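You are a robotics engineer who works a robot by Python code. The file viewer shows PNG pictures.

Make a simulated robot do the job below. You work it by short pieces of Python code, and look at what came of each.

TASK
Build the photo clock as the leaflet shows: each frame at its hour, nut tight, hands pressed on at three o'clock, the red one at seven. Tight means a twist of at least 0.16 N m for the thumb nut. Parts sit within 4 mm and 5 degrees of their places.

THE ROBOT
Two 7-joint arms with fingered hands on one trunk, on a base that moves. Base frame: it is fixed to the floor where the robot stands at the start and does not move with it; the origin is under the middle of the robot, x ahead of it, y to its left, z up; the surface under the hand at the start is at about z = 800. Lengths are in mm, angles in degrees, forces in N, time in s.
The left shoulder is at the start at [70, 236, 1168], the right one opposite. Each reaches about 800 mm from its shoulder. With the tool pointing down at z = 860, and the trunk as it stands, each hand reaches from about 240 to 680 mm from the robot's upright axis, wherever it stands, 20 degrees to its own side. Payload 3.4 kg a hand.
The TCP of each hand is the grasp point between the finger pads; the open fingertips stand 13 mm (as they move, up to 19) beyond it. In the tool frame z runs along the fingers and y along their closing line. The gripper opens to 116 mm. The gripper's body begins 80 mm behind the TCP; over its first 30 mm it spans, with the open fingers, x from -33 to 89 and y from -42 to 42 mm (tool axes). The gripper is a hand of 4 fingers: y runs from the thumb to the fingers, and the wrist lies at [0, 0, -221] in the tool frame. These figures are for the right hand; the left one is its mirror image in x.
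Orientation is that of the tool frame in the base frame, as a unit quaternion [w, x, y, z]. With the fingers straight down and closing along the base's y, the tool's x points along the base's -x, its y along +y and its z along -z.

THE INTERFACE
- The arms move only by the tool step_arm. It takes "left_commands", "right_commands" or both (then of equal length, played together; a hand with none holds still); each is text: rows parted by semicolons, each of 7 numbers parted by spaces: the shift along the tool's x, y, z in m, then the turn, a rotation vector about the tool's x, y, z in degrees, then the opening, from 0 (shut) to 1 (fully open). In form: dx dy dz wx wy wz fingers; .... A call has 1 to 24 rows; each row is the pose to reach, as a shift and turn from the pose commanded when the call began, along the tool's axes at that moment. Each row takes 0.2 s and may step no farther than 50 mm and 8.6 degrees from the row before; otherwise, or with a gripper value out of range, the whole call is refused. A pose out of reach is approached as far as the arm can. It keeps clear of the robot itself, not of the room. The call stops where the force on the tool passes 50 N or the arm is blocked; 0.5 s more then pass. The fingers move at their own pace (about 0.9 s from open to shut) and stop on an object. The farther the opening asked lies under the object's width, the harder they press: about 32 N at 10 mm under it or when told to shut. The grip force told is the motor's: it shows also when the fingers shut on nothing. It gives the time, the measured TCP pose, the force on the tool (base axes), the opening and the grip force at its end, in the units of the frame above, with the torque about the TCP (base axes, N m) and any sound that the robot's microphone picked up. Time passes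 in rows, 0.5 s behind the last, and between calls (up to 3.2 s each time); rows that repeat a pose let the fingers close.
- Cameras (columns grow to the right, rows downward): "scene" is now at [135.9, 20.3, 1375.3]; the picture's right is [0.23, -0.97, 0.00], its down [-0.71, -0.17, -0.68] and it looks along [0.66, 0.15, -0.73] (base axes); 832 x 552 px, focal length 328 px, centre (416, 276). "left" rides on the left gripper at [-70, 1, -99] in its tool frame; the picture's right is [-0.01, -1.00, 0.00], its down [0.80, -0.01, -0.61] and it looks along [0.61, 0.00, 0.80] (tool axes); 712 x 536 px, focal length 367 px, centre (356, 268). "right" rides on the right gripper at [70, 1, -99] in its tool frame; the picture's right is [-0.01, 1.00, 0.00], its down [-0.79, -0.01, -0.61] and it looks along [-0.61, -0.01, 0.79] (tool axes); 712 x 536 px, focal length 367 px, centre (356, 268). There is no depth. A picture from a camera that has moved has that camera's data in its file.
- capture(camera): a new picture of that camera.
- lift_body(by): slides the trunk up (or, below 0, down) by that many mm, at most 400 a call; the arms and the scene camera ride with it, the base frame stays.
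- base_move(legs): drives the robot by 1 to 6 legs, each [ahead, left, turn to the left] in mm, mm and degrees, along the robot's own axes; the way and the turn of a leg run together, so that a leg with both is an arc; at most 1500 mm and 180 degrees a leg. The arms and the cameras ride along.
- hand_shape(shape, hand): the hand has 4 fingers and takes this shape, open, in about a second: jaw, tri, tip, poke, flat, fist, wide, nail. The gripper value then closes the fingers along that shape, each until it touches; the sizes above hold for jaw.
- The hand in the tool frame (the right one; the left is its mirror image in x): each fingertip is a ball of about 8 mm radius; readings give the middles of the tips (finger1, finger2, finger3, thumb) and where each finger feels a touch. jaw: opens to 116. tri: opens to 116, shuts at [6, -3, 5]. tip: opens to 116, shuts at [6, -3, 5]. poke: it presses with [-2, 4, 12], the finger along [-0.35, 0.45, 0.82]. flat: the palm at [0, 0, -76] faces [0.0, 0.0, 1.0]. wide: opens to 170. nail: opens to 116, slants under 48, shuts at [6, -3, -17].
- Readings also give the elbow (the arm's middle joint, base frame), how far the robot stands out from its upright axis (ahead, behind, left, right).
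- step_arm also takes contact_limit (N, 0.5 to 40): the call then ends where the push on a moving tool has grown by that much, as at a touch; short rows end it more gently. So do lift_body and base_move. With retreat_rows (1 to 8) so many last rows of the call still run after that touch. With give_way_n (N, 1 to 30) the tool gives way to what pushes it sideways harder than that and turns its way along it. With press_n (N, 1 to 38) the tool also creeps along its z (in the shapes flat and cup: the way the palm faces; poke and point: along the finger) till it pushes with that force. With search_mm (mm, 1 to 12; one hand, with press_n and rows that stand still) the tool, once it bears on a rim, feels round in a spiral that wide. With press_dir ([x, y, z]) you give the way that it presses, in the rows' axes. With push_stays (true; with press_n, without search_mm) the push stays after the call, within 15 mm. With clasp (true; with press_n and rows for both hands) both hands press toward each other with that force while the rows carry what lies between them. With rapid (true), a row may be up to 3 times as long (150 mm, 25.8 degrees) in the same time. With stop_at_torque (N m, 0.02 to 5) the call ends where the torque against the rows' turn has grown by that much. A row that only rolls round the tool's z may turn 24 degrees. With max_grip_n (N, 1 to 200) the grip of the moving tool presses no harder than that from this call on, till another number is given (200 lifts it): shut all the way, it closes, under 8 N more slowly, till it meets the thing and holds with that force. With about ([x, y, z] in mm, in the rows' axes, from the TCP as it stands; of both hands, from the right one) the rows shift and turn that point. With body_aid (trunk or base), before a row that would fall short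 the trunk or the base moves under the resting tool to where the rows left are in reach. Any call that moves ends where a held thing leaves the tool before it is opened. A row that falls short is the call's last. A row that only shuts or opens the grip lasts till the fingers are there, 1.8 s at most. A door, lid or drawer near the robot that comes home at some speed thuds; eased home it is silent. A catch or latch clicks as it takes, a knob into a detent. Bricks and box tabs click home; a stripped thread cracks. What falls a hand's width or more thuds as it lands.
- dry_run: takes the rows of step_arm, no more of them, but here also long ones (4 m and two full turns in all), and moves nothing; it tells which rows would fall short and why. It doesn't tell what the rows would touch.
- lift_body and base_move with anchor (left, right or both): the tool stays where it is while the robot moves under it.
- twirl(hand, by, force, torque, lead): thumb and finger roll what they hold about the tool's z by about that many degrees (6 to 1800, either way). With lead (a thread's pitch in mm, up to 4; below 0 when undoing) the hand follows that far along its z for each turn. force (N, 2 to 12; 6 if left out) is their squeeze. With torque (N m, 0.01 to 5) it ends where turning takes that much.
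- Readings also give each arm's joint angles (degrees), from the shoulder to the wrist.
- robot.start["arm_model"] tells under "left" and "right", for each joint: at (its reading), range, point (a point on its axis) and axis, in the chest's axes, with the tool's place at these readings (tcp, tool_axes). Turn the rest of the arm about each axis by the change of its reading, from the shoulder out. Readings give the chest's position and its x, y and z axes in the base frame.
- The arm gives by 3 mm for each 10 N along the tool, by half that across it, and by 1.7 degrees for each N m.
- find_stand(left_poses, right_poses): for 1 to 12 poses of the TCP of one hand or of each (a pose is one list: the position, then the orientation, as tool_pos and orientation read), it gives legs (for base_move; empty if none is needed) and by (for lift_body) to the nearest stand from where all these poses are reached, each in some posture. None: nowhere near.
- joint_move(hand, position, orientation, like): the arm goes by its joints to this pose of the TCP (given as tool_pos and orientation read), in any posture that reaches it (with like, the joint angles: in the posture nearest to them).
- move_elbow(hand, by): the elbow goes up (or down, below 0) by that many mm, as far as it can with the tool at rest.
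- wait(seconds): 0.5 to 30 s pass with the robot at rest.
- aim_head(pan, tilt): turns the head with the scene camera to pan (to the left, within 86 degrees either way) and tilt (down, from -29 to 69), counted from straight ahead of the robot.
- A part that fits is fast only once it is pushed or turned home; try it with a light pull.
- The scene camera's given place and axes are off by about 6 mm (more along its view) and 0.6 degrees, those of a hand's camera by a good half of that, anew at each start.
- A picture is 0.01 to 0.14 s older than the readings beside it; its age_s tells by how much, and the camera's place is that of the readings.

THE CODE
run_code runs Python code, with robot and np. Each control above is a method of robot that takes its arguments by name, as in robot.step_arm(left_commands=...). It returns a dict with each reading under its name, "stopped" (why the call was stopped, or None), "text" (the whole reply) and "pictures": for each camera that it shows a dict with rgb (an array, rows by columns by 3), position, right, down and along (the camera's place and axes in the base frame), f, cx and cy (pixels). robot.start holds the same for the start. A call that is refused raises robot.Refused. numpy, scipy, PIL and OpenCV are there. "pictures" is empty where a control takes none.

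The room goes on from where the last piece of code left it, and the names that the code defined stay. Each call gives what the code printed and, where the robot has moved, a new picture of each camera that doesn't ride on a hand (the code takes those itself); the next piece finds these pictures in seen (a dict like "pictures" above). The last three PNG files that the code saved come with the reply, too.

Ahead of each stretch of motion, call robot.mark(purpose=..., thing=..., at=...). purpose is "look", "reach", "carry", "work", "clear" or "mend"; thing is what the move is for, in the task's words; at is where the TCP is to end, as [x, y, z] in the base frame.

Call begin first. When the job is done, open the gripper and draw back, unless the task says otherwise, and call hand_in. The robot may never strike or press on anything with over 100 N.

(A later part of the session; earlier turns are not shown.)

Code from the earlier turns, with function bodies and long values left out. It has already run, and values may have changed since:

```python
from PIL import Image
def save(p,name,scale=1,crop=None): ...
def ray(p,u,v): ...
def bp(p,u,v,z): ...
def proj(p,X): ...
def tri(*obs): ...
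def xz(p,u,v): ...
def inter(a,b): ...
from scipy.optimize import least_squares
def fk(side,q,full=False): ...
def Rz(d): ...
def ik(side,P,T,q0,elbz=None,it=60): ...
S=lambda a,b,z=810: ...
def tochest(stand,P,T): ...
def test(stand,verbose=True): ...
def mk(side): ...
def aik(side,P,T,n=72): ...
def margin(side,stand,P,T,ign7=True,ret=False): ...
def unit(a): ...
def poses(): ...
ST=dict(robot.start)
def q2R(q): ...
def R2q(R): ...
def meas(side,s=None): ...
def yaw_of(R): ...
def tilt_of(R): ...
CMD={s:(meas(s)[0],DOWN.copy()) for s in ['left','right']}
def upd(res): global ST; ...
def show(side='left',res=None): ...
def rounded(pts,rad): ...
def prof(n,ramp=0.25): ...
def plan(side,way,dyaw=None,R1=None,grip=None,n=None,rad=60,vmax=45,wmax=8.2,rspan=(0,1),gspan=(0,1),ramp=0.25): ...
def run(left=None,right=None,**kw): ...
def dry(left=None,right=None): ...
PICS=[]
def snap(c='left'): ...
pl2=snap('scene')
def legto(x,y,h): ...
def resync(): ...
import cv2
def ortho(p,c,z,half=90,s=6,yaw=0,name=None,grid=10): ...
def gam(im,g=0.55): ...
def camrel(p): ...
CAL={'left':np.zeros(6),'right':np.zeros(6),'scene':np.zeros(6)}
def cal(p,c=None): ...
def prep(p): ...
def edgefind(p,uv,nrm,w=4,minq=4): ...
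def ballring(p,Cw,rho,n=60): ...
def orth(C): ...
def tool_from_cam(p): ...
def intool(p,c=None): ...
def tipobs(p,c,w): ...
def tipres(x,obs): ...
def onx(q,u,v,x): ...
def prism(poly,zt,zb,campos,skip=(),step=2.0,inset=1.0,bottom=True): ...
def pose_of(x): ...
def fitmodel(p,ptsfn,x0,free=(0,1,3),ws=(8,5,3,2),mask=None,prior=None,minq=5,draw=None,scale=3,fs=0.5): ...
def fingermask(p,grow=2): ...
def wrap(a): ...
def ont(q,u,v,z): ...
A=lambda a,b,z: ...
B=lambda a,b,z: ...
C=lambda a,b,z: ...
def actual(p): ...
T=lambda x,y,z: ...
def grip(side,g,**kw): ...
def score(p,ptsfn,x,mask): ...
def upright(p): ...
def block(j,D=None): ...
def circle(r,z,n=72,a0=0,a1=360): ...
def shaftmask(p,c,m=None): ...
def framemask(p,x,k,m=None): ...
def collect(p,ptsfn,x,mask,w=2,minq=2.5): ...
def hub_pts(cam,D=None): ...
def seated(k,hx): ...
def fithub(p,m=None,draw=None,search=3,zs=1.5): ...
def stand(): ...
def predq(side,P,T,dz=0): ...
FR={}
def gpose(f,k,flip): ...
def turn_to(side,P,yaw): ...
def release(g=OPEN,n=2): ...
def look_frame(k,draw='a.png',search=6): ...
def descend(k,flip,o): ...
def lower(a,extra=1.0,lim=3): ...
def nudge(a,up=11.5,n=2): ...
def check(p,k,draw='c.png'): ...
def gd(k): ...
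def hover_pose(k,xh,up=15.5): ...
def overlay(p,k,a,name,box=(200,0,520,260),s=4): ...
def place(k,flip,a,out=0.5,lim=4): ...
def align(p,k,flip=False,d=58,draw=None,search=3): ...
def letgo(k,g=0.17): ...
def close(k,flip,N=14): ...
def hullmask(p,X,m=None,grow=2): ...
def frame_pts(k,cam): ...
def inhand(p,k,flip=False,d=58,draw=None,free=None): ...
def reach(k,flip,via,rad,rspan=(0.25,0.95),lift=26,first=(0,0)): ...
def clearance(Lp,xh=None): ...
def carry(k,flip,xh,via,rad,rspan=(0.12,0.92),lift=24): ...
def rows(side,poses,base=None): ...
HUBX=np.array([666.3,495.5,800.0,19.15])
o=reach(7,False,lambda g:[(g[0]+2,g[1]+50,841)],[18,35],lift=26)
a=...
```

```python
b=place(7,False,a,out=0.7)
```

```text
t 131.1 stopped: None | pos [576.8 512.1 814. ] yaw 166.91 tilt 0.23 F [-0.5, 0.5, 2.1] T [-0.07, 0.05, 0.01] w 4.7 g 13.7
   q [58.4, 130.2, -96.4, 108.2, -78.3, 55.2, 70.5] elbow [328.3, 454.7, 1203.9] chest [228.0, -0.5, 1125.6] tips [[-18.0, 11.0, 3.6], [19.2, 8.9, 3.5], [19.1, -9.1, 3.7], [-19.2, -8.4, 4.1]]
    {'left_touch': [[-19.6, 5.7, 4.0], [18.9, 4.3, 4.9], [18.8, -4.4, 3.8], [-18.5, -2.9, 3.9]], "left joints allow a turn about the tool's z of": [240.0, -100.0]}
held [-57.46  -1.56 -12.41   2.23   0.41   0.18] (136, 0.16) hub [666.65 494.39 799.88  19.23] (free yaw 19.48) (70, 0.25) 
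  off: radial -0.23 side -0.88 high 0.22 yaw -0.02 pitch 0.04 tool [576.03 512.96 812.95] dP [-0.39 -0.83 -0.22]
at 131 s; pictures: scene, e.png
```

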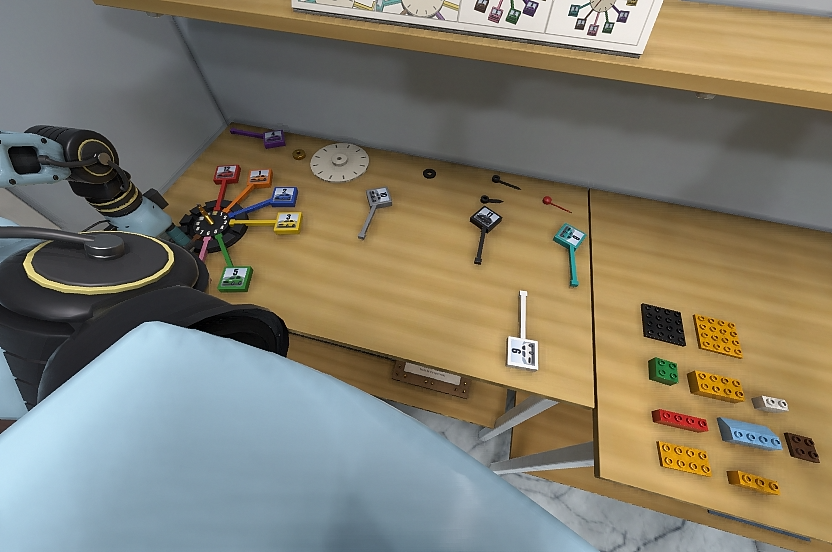

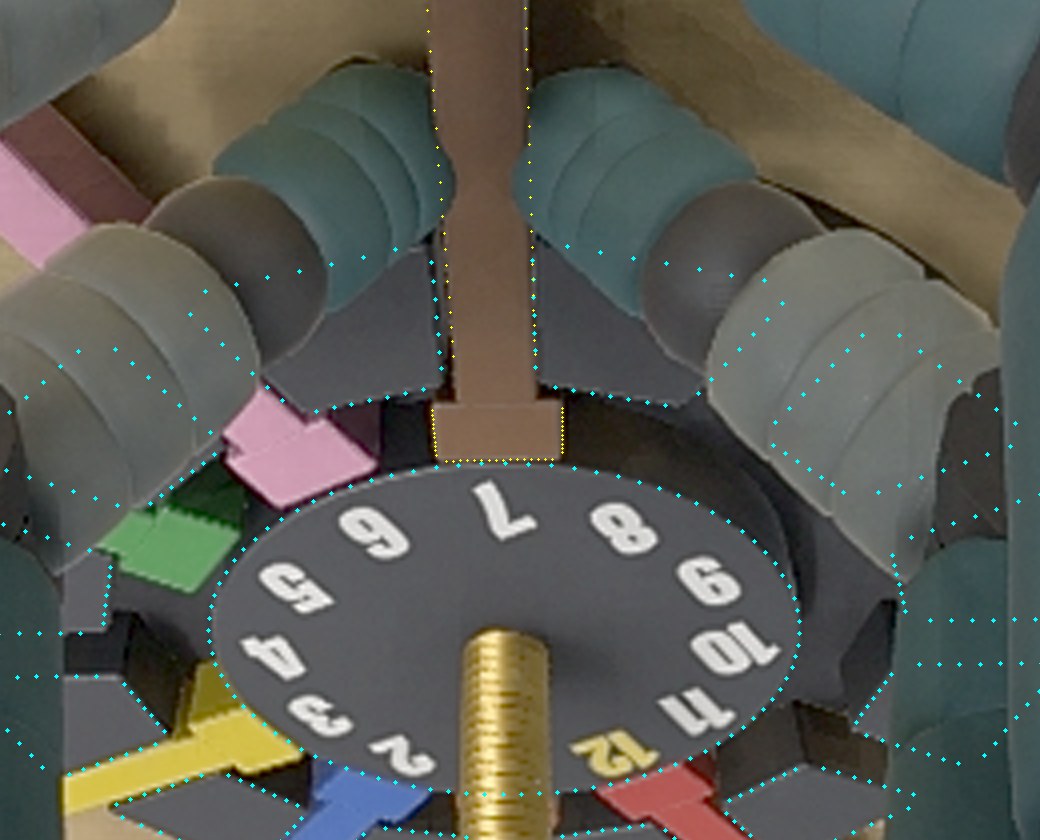

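```python
for p in PICS:
    if p['cam']=='left': P,R=actual(p);print(p['id'],np.round(P),round(yaw_of(R)),end=' | ')
ids=[p['id'] for p in PICS if p['cam']=='left' and abs(yaw_of(actual(p)[1])+10)<1 and actual(p)[0][0]<600 and actual(p)[0][1]>450];print(ids)
save(gam(PICS[ids[0]]['rgb'],.7),'a.png',2);save(gam(PICS[4]['rgb'],.7),'b.png',2);save(gam(PICS[11]['rgb'],.6),'c.png',2)
```

```text
2 [ 664.  316. 1002.] -65 | 4 [665. 315. 960.] -65 | 5 [ 608. -195.  874.] -3 | 6 [ 602. -199.  826.] -3 | 7 [ 604. -200.  828.] -3 | 8 [ 573. -206.  830.] -3 | 9 [ 573. -205.  814.] -3 | 10 [ 573. -205.  814.] -3 | 11 [724. 540. 829.] 16 | 12 [722. 530. 827.] 17 | 13 [719. 530. 814.] 18 | 14 [788. 141. 830.] -5 | 15 [788. 144. 813.] -5 | 16 [788. 143. 815.] -5 | 17 [721. 483. 828.] -11 | 18 [716. 483. 827.] -10 | 19 [717. 485. 826.] -11 | 20 [717. 485. 827.] -11 | 21 [719. 485. 821.] -11 | 23 [720. 485. 819.] -11 | 24 [720. 485. 818.] -11 | 25 [626. 132. 832.] -8 | 26 [626. 135. 814.] -8 | 27 [628. 136. 814.] -8 | 28 [702. 445. 827.] 138 | 29 [705. 442. 812.] 139 | 30 [ 787. -129.  831.] -1 | 31 [ 789. -129.  813.] -1 | 32 [ 789. -129.  813.] -1 | 33 [661. 411. 825.] -70 | 34 [663. 412. 814.] -70 | 35 [621. -65. 833.] -7 | 36 [621. -64. 814.] -7 | 37 [620. -64. 814.] -7 | 38 [574. 429. 829.] 50 | 39 [574. 427. 813.] 51 | 40 [536. 518. 829.] -10 | 41 [582. 510. 813.] -10 | 42 [767.  33. 829.] -2 | 43 [771.  32. 814.] -2 | 44 [770.  32. 815.] -2 | 45 [575. 463. 829.] -162 | 46 [575. 463. 814.] -162 | 47 [619. 199. 833.] 176 | 48 [619. 201. 813.] 176 | 49 [618. 200. 814.] 176 | 50 [573. 515. 828.] 167 | 51 [576. 513. 813.] 167 | [40, 41]
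at 131 s; pictures: a.png, b.png, c.png
```

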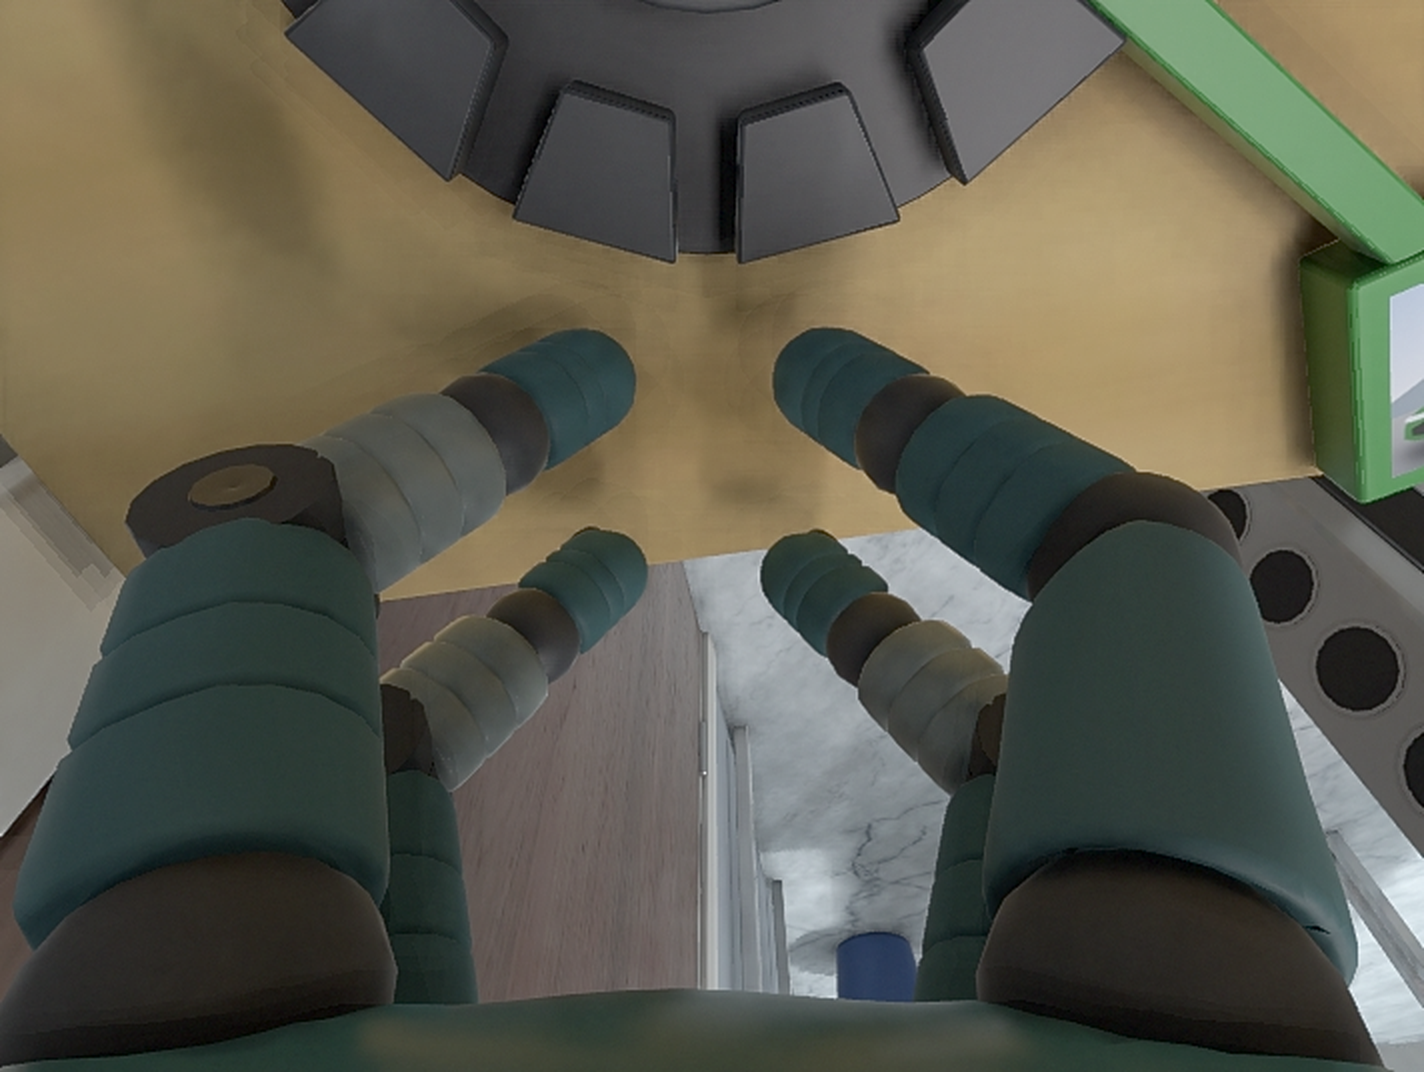

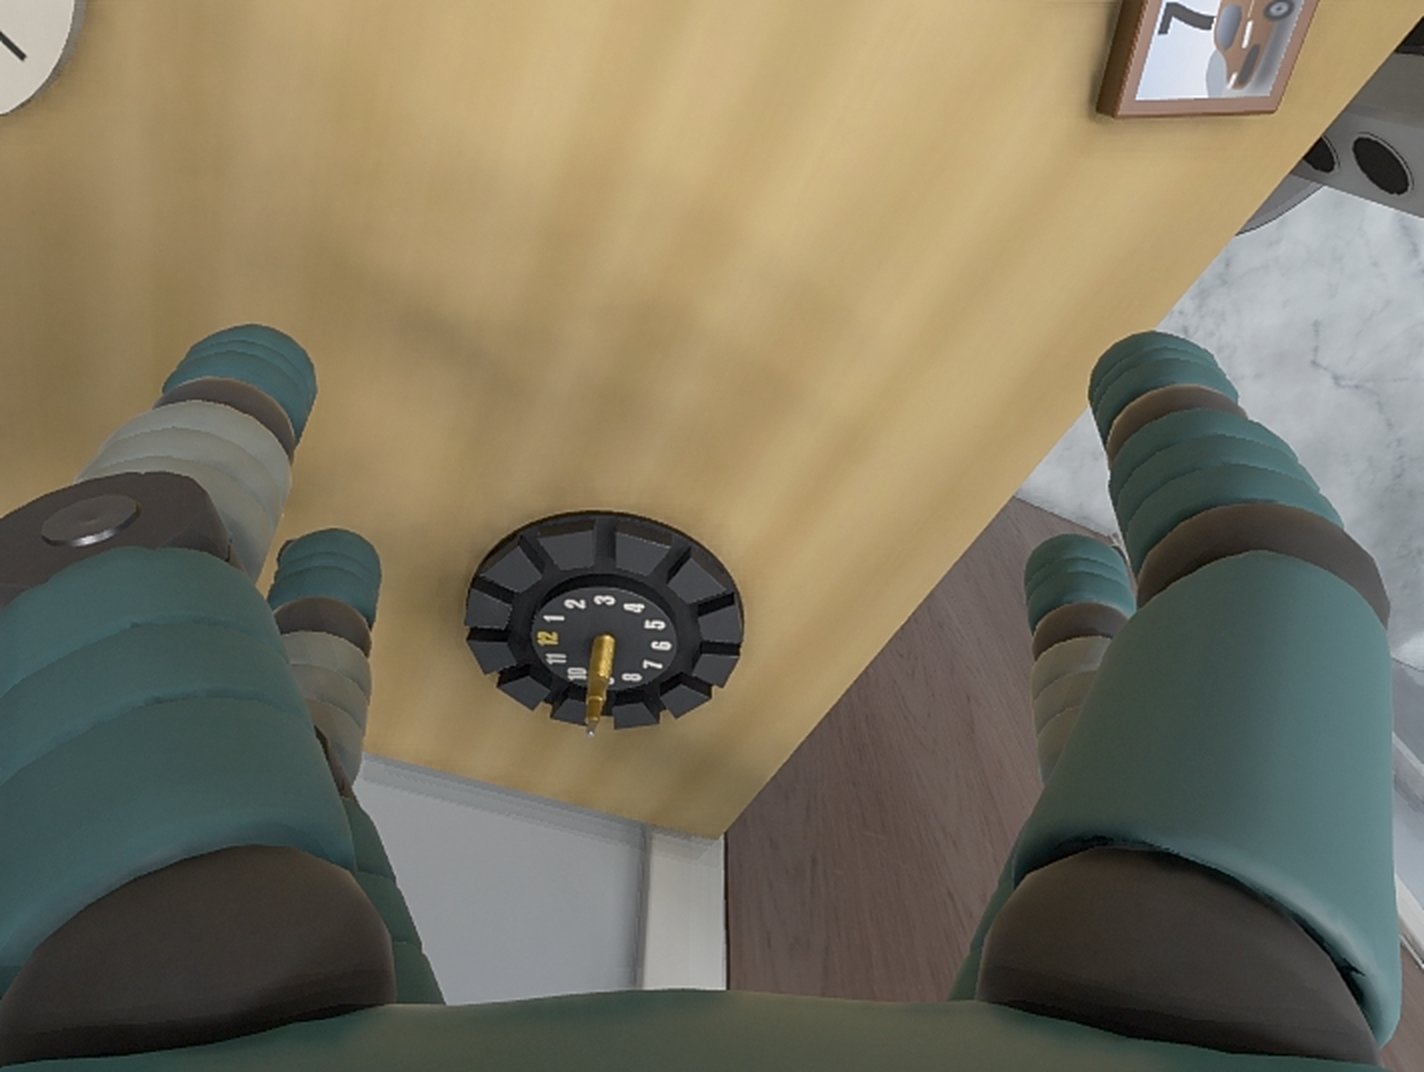

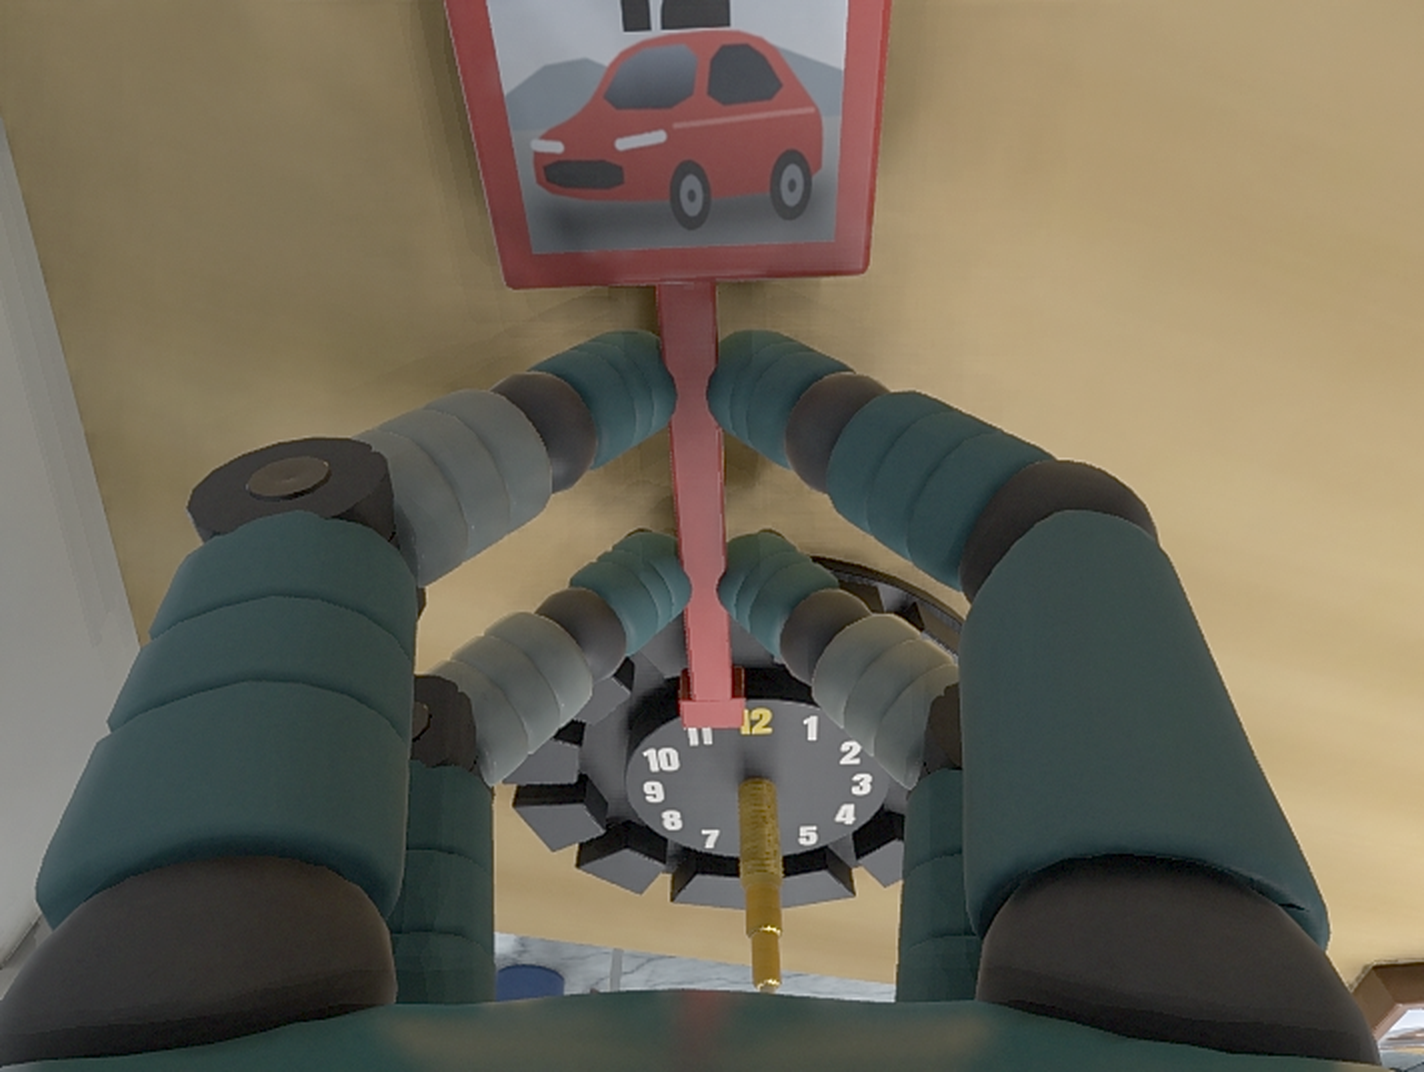

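```python
def xy2(*obs):
    A=np.zeros((2,2));bb=np.zeros(2)
    for p,u,v in obs:
        o,d=ray(p,u,v);d=d[:2]/np.linalg.norm(d[:2]);M=np.eye(2)-np.outer(d,d);A+=M;bb+=M@o[:2]
    return np.linalg.solve(A,bb)
c4,c40,c11=cal(PICS[4]),cal(PICS[40]),cal(PICS[11])
print('A',xy2((c4,726/2,950/2),(c40,25/2,805/2)))
print('B',xy2((c4,638/2,960/2),(c11,15/2,950/2)),xy2((c4,646/2,950/2),(c40,5/2,464/2)))
print('door foot',bp(c40,690/2,590/2,0),bp(c4,1040/2,508/2,0),bp(c40,716/2,690/2,0),bp(c40,735/2,730/2,0))
# scene camera: fit its mount on frames with known places and the hub
ps=snap('scene');prep(ps);save(ps,'a.png',8,(200,100,380,200))
known={11:FR[11],8:FR[8],9:FR[9]};known.update({k:seated(k,HUBX) for k in (12,1,2,3,5)})
def heads(): return {k:np.r_[f[:2]+unit(f[3])*116.3,813] for k,f in known.items()}
im=cv2.resize(ps['rgb'],None,fx=3,fy=3,interpolation=cv2.INTER_CUBIC)
cs=np.zeros(6)
for w in (4,3,2,2):
    pc=cal(ps,cs);ob={k:(collect(pc,lambda c:frame_pts(k,c),f,np.zeros((552,832),bool),w,6),frame_pts(k,pose_of(f)[1].T@(pc['position']-f[:3]))[0]) for k,f in known.items()}
    def f_(c):
        q=cal(ps,c);r=[]
        for k,((ok,e,n,wt),X) in ob.items():
            t,R=pose_of(known[k]);r.append((((proj(q,X@R.T+t)-e)*n).sum(1)*wt)[ok])
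        return np.r_[np.concatenate(r),c[:3]/3,c[3:]/.3]
    if w==4:
        best=max(((sum(score(cal(ps,np.r_[0,0,0,i,j,0]),lambda c:frame_pts(k,c),f,None) for k,f in known.items()),i,j) for i in np.arange(-1.2,1.3,.3) for j in np.arange(-1.2,1.3,.3)));cs[3:5]=best[1:];continue
    s=least_squares(f_,cs,loss='soft_l1',f_scale=.5);cs=s.x;print(cs,np.median(abs(s.fun)))
CAL['scene']=cs;pc=cal(ps)
for k,f in known.items():
    t,R=pose_of(f)
    for u,v in proj(pc,frame_pts(k,np.array([0,0,900.]))[0]@R.T+t): cv2.circle(im,(int(u*3),int(v*3)),1,(0,255,255),-1)
Image.fromarray(im[330:1200,450:1850]).save('b.png')
_=ortho(pc,(900,490),812,half=190,s=3,name='c.png',grid=20)
```

```text
A [479.85 684.54]
B [539.46 677.6 ] [740.84 121.12]
door foot [-219.43  679.51   -0.  ] [-155.47  689.42    0.  ] [-481.19  678.29    0.  ] [-608.61  660.63    0.  ]
[ 1.94  2.53  1.93  0.22  0.77 -0.  ] 0.8723697495257502
[ 2.59  3.04  2.42  0.26  0.73 -0.07] 0.6582060788434485
[ 2.8   3.04  2.66  0.27  0.72 -0.09] 0.6525453079024124
at 131 s; pictures: a.png, b.png, c.png
```

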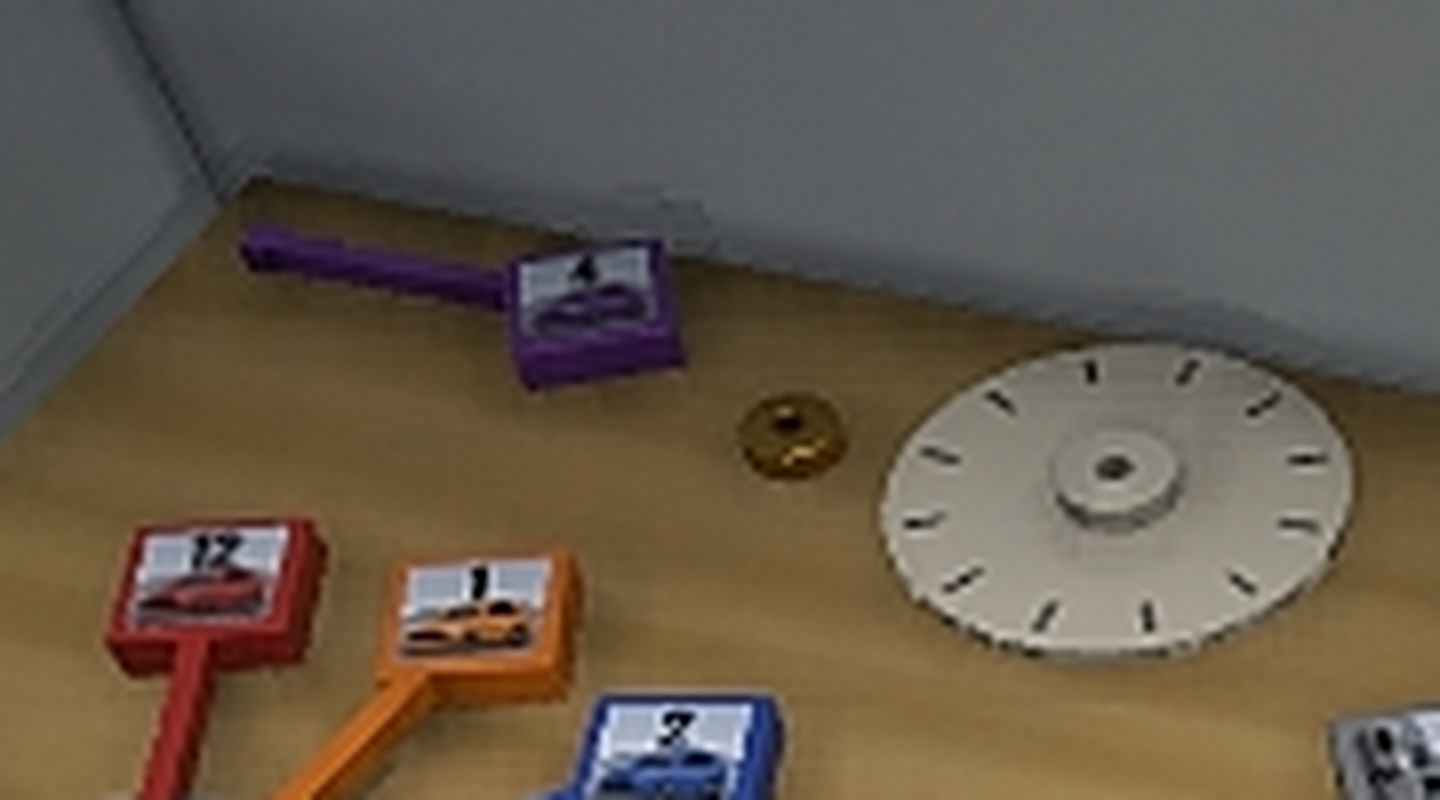

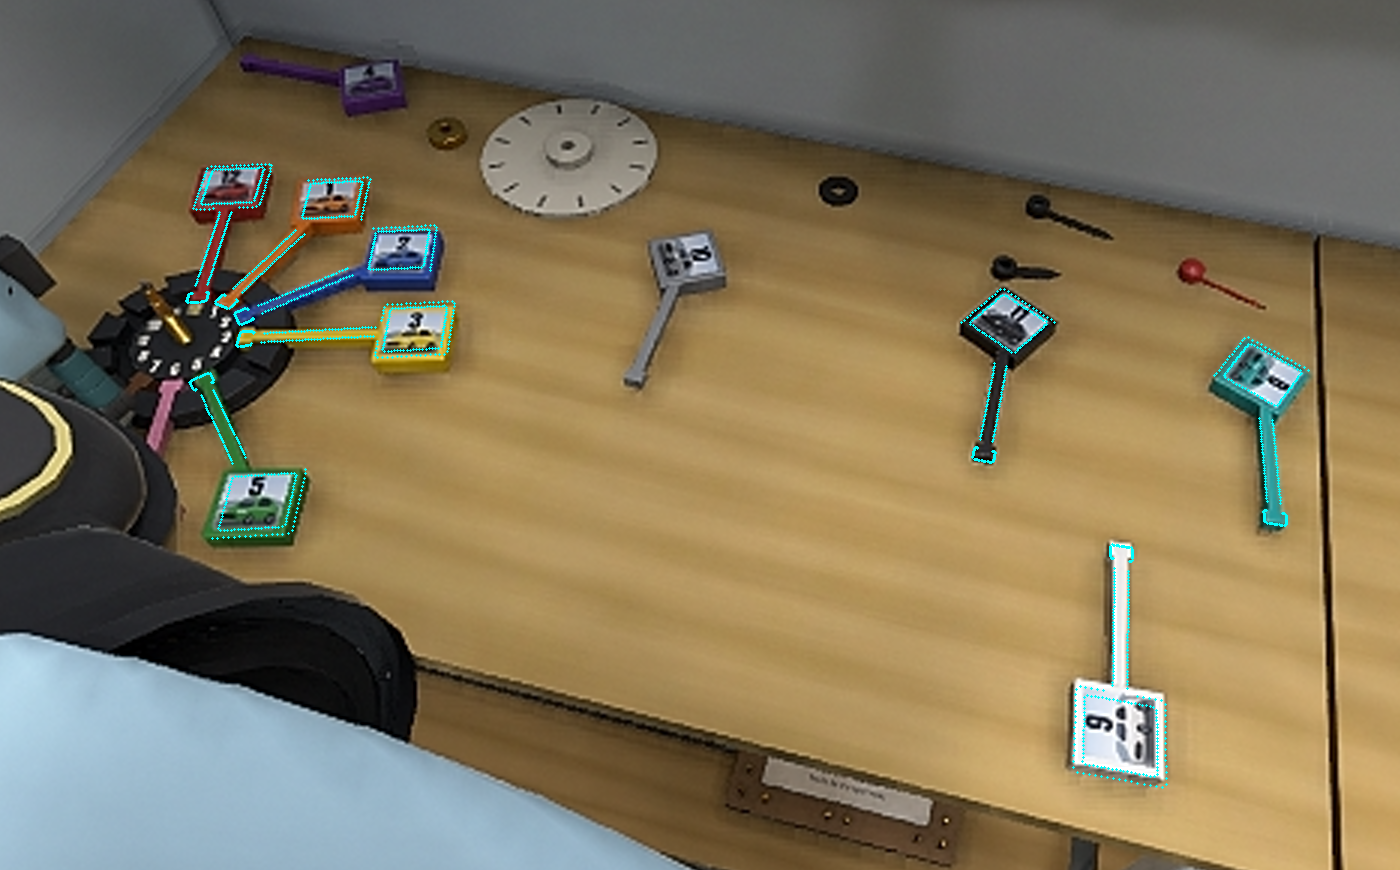

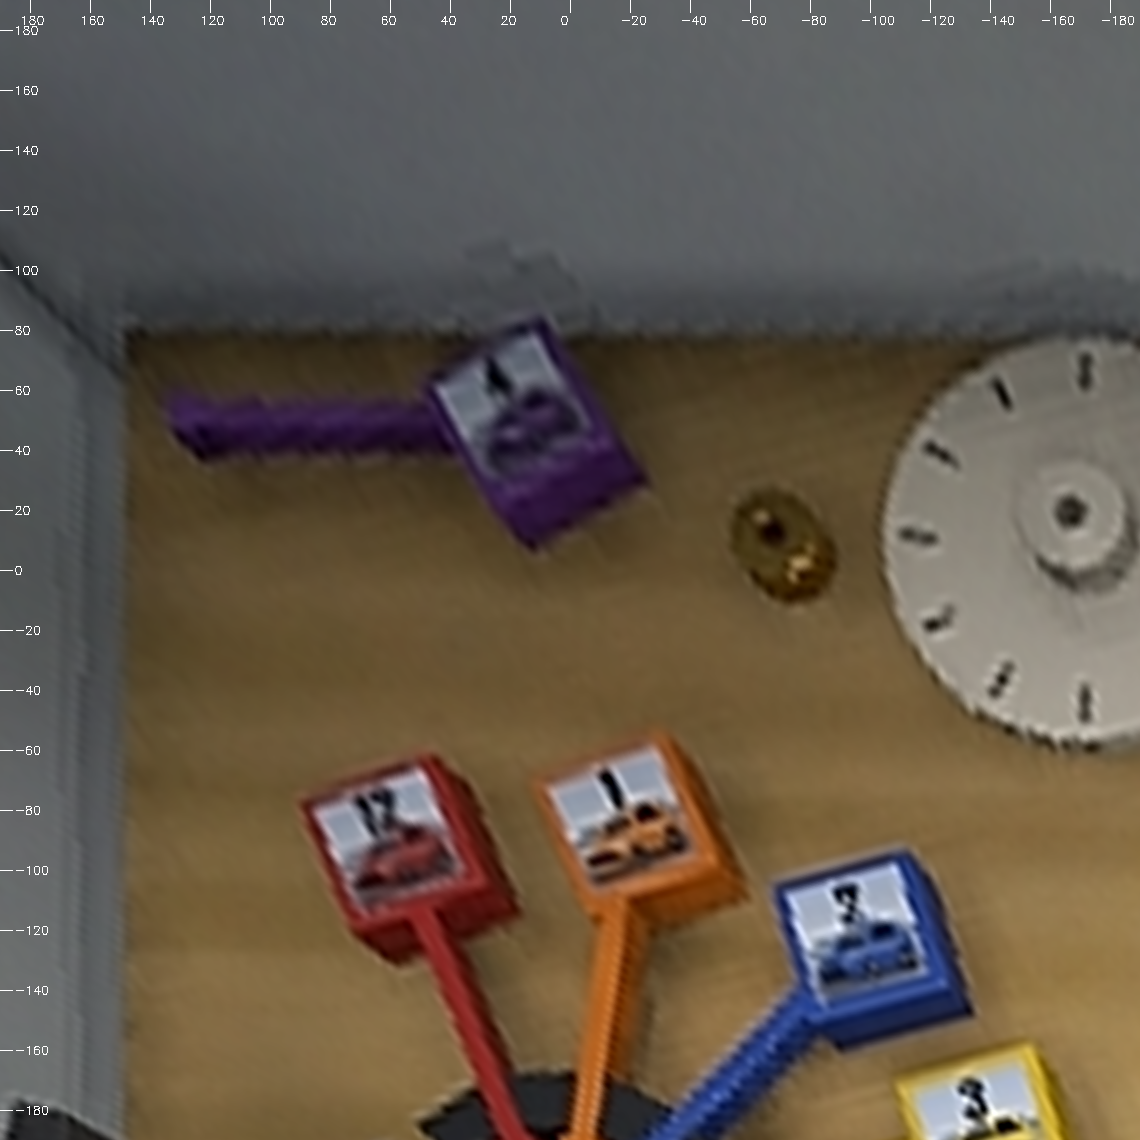

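```python
FR[4]=np.array([953.,624,800,-90.5])
letgo(7)
robot.mark(purpose="reach",thing="frame 4",at=[935,567,814])
P0,R0=CMD['left']
Lp=plan('left',[P0+[0,0,95],(722,452,920)],dyaw=wrap(109.5-yaw_of(R0)),rad=45,grip=0.43,rspan=(0.25,1),gspan=(0.35,0.9))
t=dry(Lp);cl=clearance(Lp);print(len(Lp),t.split('\n')[0],cl)
if t.startswith('every') and cl[1]>7:
    run(Lp);show()
    c0=ST['chest position'][2];upd(robot.lift_body(by=-80));show();resync()
    def ride(X,to):
        x,y,h=ST['robot x, y, heading'];return Rz(to[2]-h)@(np.array(X)-[x,y,0])+[to[0],to[1],0]
    to=(232,200,-40);print('after the drive: tool',ride(ST['left_tool_pos'],to),'elbow',ride(ST['left_elbow'],to),'right',ride(ST['right_tool_pos'],to),ride(ST['right_elbow'],to))
```

```text
released w 17.5 [[-18.8, 8.4, 1.0], [19.7, 8.8, 1.5], [18.9, -10.5, 2.0], [-18.8, -10.0, 2.0]] [[-19.6, 2.7, 0.7], [19.2, 2.8, 1.1], [19.0, -5.4, 1.7], [-18.6, -4.7, 2.1]]
11 every row is in reach ('shaft 32 shelf 9 ymax 578', np.float64(9.0))
t 135.6 stopped: None | pos [723.5 453.1 918.5] yaw 109.79 tilt 0.41 F [0.9, 0.1, -0.5] T [0.01, -0.01, 0.0] w 48.8 g 0.1
   q [54.3, 110.4, -63.0, 94.9, -78.7, 82.5, 26.6] elbow [421.5, 460.5, 1177.4] chest [229.3, -1.5, 1122.9] tips [[-18.9, 31.9, 4.4], [19.0, 33.0, 5.4], [18.5, -33.3, 4.7], [-18.3, -33.0, 4.8]]
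    {"left joints allow a turn about the tool's z of": [200.0, -140.0]}
t 137.1 stopped: None | pos [723.3 452.8 838.4] yaw 109.63 tilt 0.41 F [0.8, -0.2, 0.7] T [0.04, 0.0, -0.01] w 48.8 g 0.1
   q [57.2, 109.9, -65.0, 95.0, -79.8, 83.2, 26.9] elbow [422.0, 461.3, 1093.9] chest [230.0, -1.6, 1047.1] tips [[-18.9, 31.9, 4.4], [19.0, 33.0, 5.4], [18.5, -33.3, 4.7], [-18.3, -33.0, 4.8]]
after the drive: tool [852.57 455.6  838.4 ] elbow [ 571.96  565.66 1093.9 ] right [ 277.62 -273.76  980.5 ] [  -1.22 -267.12 1077.6 ]
at 137 s; pictures: scene
```

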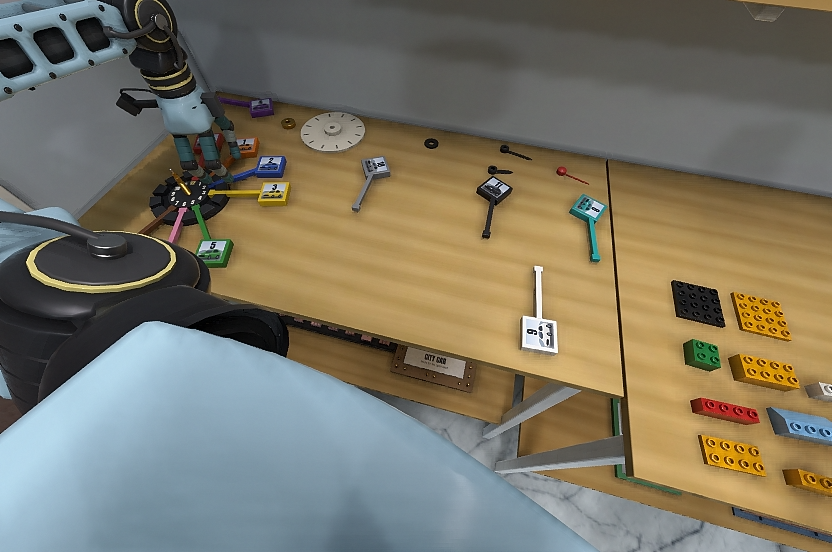

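```python
ps2=snap('scene');p=snap()
A=np.array(Image.fromarray(ps2['rgb']).crop((720,0,810,40)).resize((900,400),Image.LANCZOS))
B=np.array(Image.fromarray(ps['rgb']).crop((660,80,750,120)).resize((900,400),Image.LANCZOS))
C=np.array(Image.fromarray(ps['rgb']).crop((110,0,200,40)).resize((900,400),Image.LANCZOS))
D=np.array(Image.fromarray(pl2['rgb']).crop((170,330,260,370)).resize((900,400),Image.LANCZOS))
Image.fromarray(gam(np.vstack([np.hstack([A,B]),np.hstack([C,D])]),.7)).save('a.png')
save(gam(ps2['rgb'],.7),'b.png',9,(120,120,300,280))
```

```text
at 137 s; pictures: a.png, b.png
```

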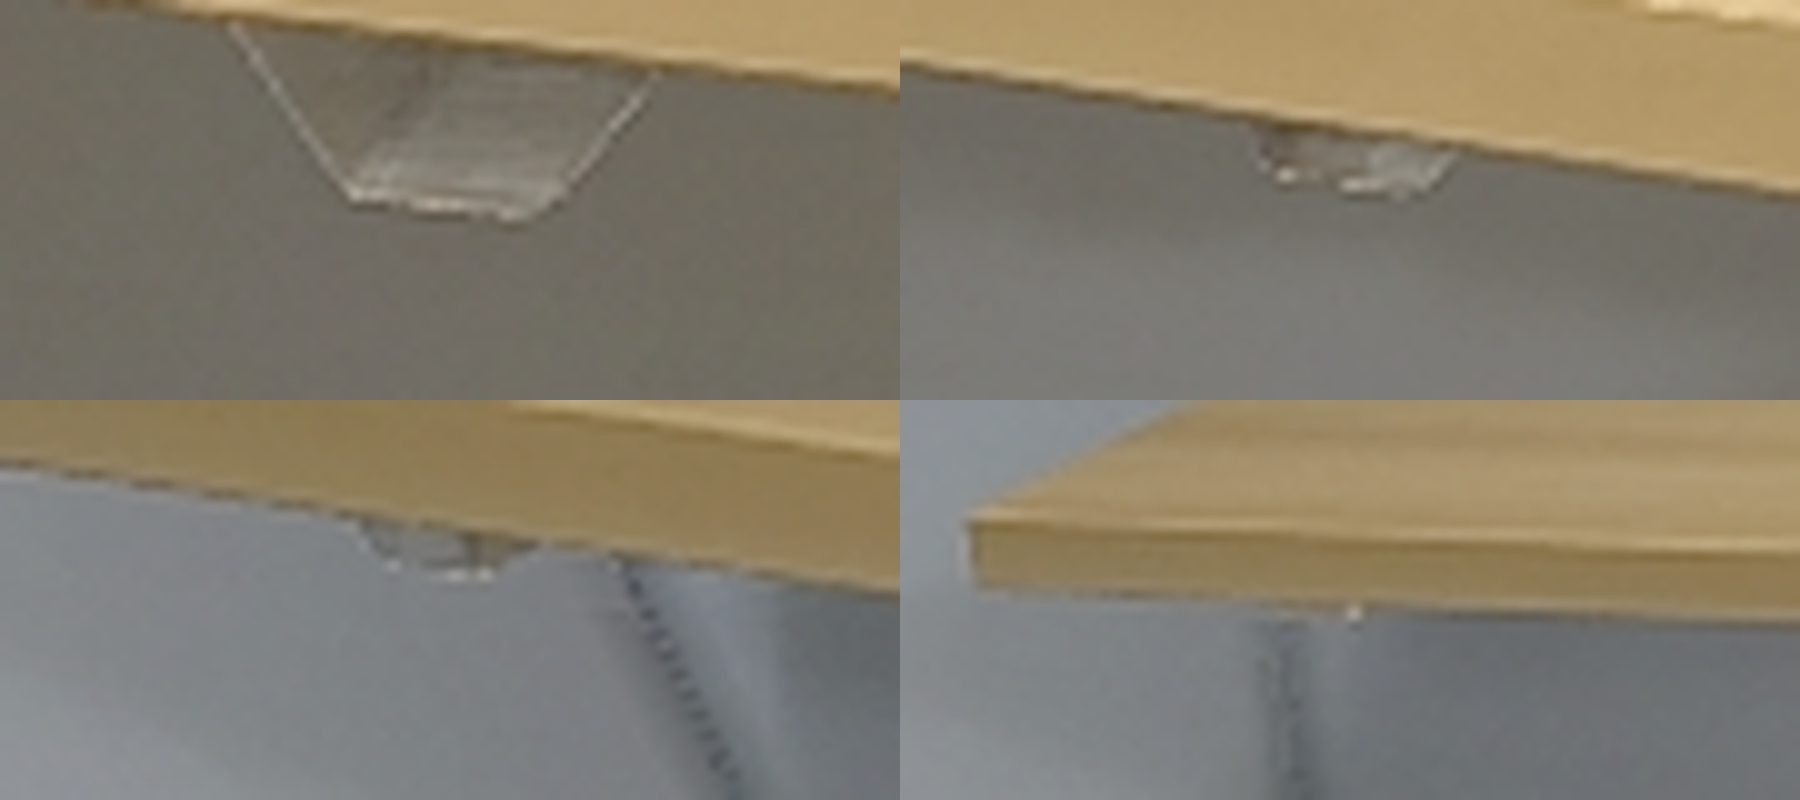

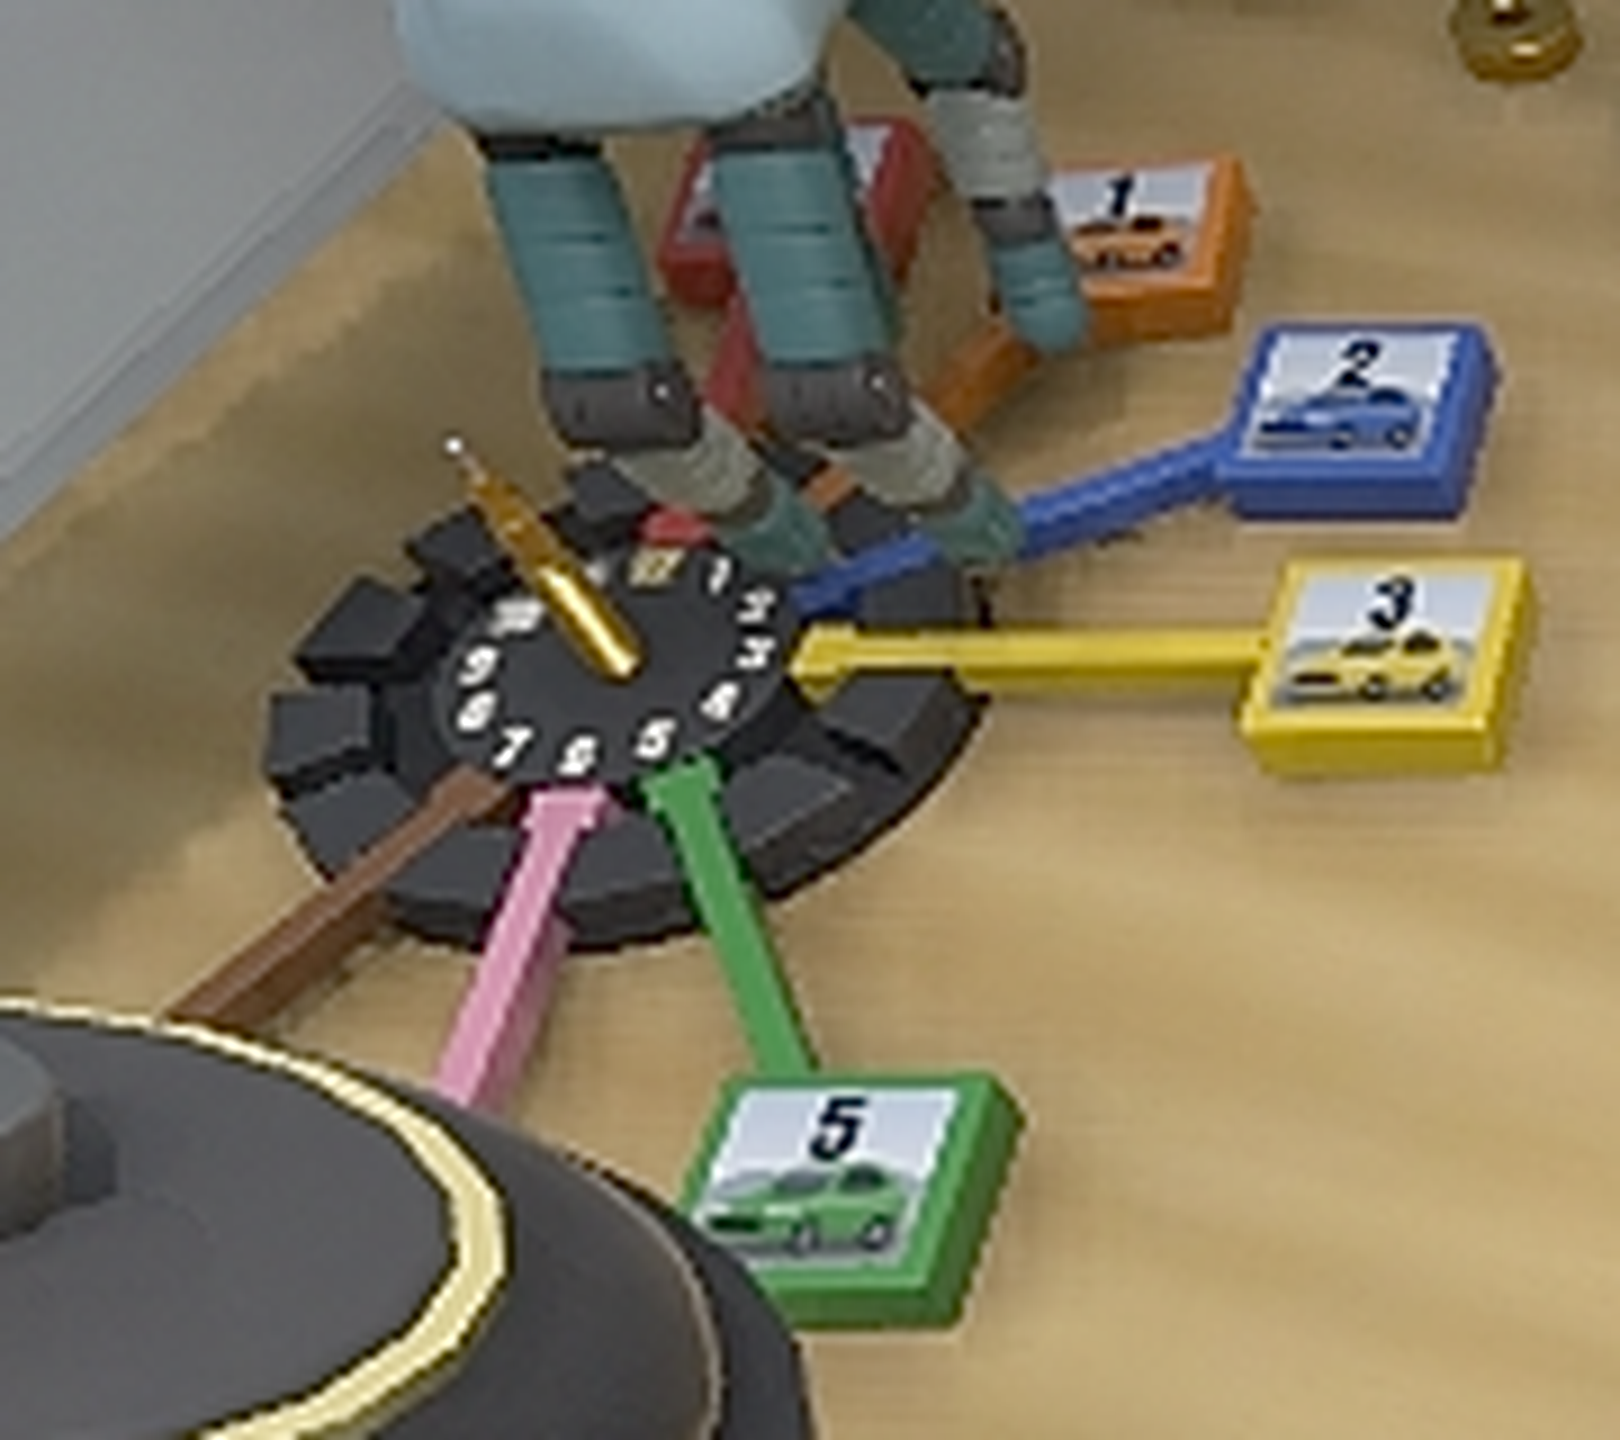

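```python
A2,A1=cal(ps2),cal(ps);L2=cal(pl2)
print('right bracket',tri((A2,755.2,20.2),(A1,697.5,98)),tri((A2,773.3,22),(A1,701.2+.6,99.8)))
print('left bracket',tri((A1,159.5,18),(L2,215.5,351.8)))
for z in (1080,1090,1100,1110): print(z,bp(A1,149,17,z),bp(A1,159.5,18,z),bp(A2,755.2,20.2,z))
print('shelf lower edge',inter(xz(A2,765,5.2),xz(A1,700,93.5)),inter(xz(A2,765,5.2),xz(L2,550,310+435/8)))
print('shelf left end',bp(L2,177,348.5,1120))
```

```text
right bracket (array([ 817.56, -240.31, 1094.3 ]), [0.2758093951278456, 0.2223208945472036]) (array([ 793.13, -238.65, 1102.86]), [4.913104889754076, 3.9479253098706897])
left bracket (array([ 840.86,  535.45, 1091.88]), [0.971877222655464, 0.5525039623979997])
1080 [ 862.77  580.37 1080.  ] [ 864.22  561.66 1080.  ] [ 865.76 -264.23 1080.  ]
1090 [ 840.67  555.46 1090.  ] [ 842.06  537.56 1090.  ] [ 832.13 -247.35 1090.  ]
1100 [ 818.56  530.56 1100.  ] [ 819.89  513.45 1100.  ] [ 798.49 -230.47 1100.  ]
1110 [ 796.46  505.66 1110.  ] [ 797.72  489.35 1110.  ] [ 764.86 -213.59 1110.  ]
shelf lower edge [ 779.23 1117.03] [ 810.58 1108.52]
shelf left end [ 795.35  589.8  1120.  ]
at 137 s; pictures: none, as the robot has not moved
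```

```python
print('bracket edge check',proj(A2,np.array([[817.6,-240.3,1094.3],[870,-240.3,1094.3],[900,-240.3,1094.3]])))
lg=legto(232,200,-40);print(lg)
res=upd(robot.base_move(legs=[lg]));show();print(ST['robot x, y, heading']);resync()
upd(robot.aim_head(pan=68,tilt=38))
ps3=snap('scene');p=snap();save(ps3,'a.png',2);save(p,'b.png',1.5)
```

```text
bracket edge check [[755.45  20.25]
 [741.8    0.49]
 [734.88  -9.54]]
[np.float64(-94.5), np.float64(175.1), -19.8]
t 139.1 stopped: None | pos [859.2 448.8 837.9] yaw 89.19 tilt 0.32 F [-0.4, -0.3, 0.0] T [0.0, 0.0, 0.02] w 48.8 g 0.1
   q [57.1, 109.8, -65.1, 94.9, -79.8, 83.1, 26.9] elbow [576.7, 564.7, 1094.4] chest [236.9, 196.0, 1046.8] tips [[-18.9, 31.9, 4.4], [19.0, 33.0, 5.4], [18.5, -33.3, 4.7], [-18.3, -33.0, 4.8]]
[236.4, 194.6, -41.2]
at 140 s; pictures: scene, a.png, b.png
```

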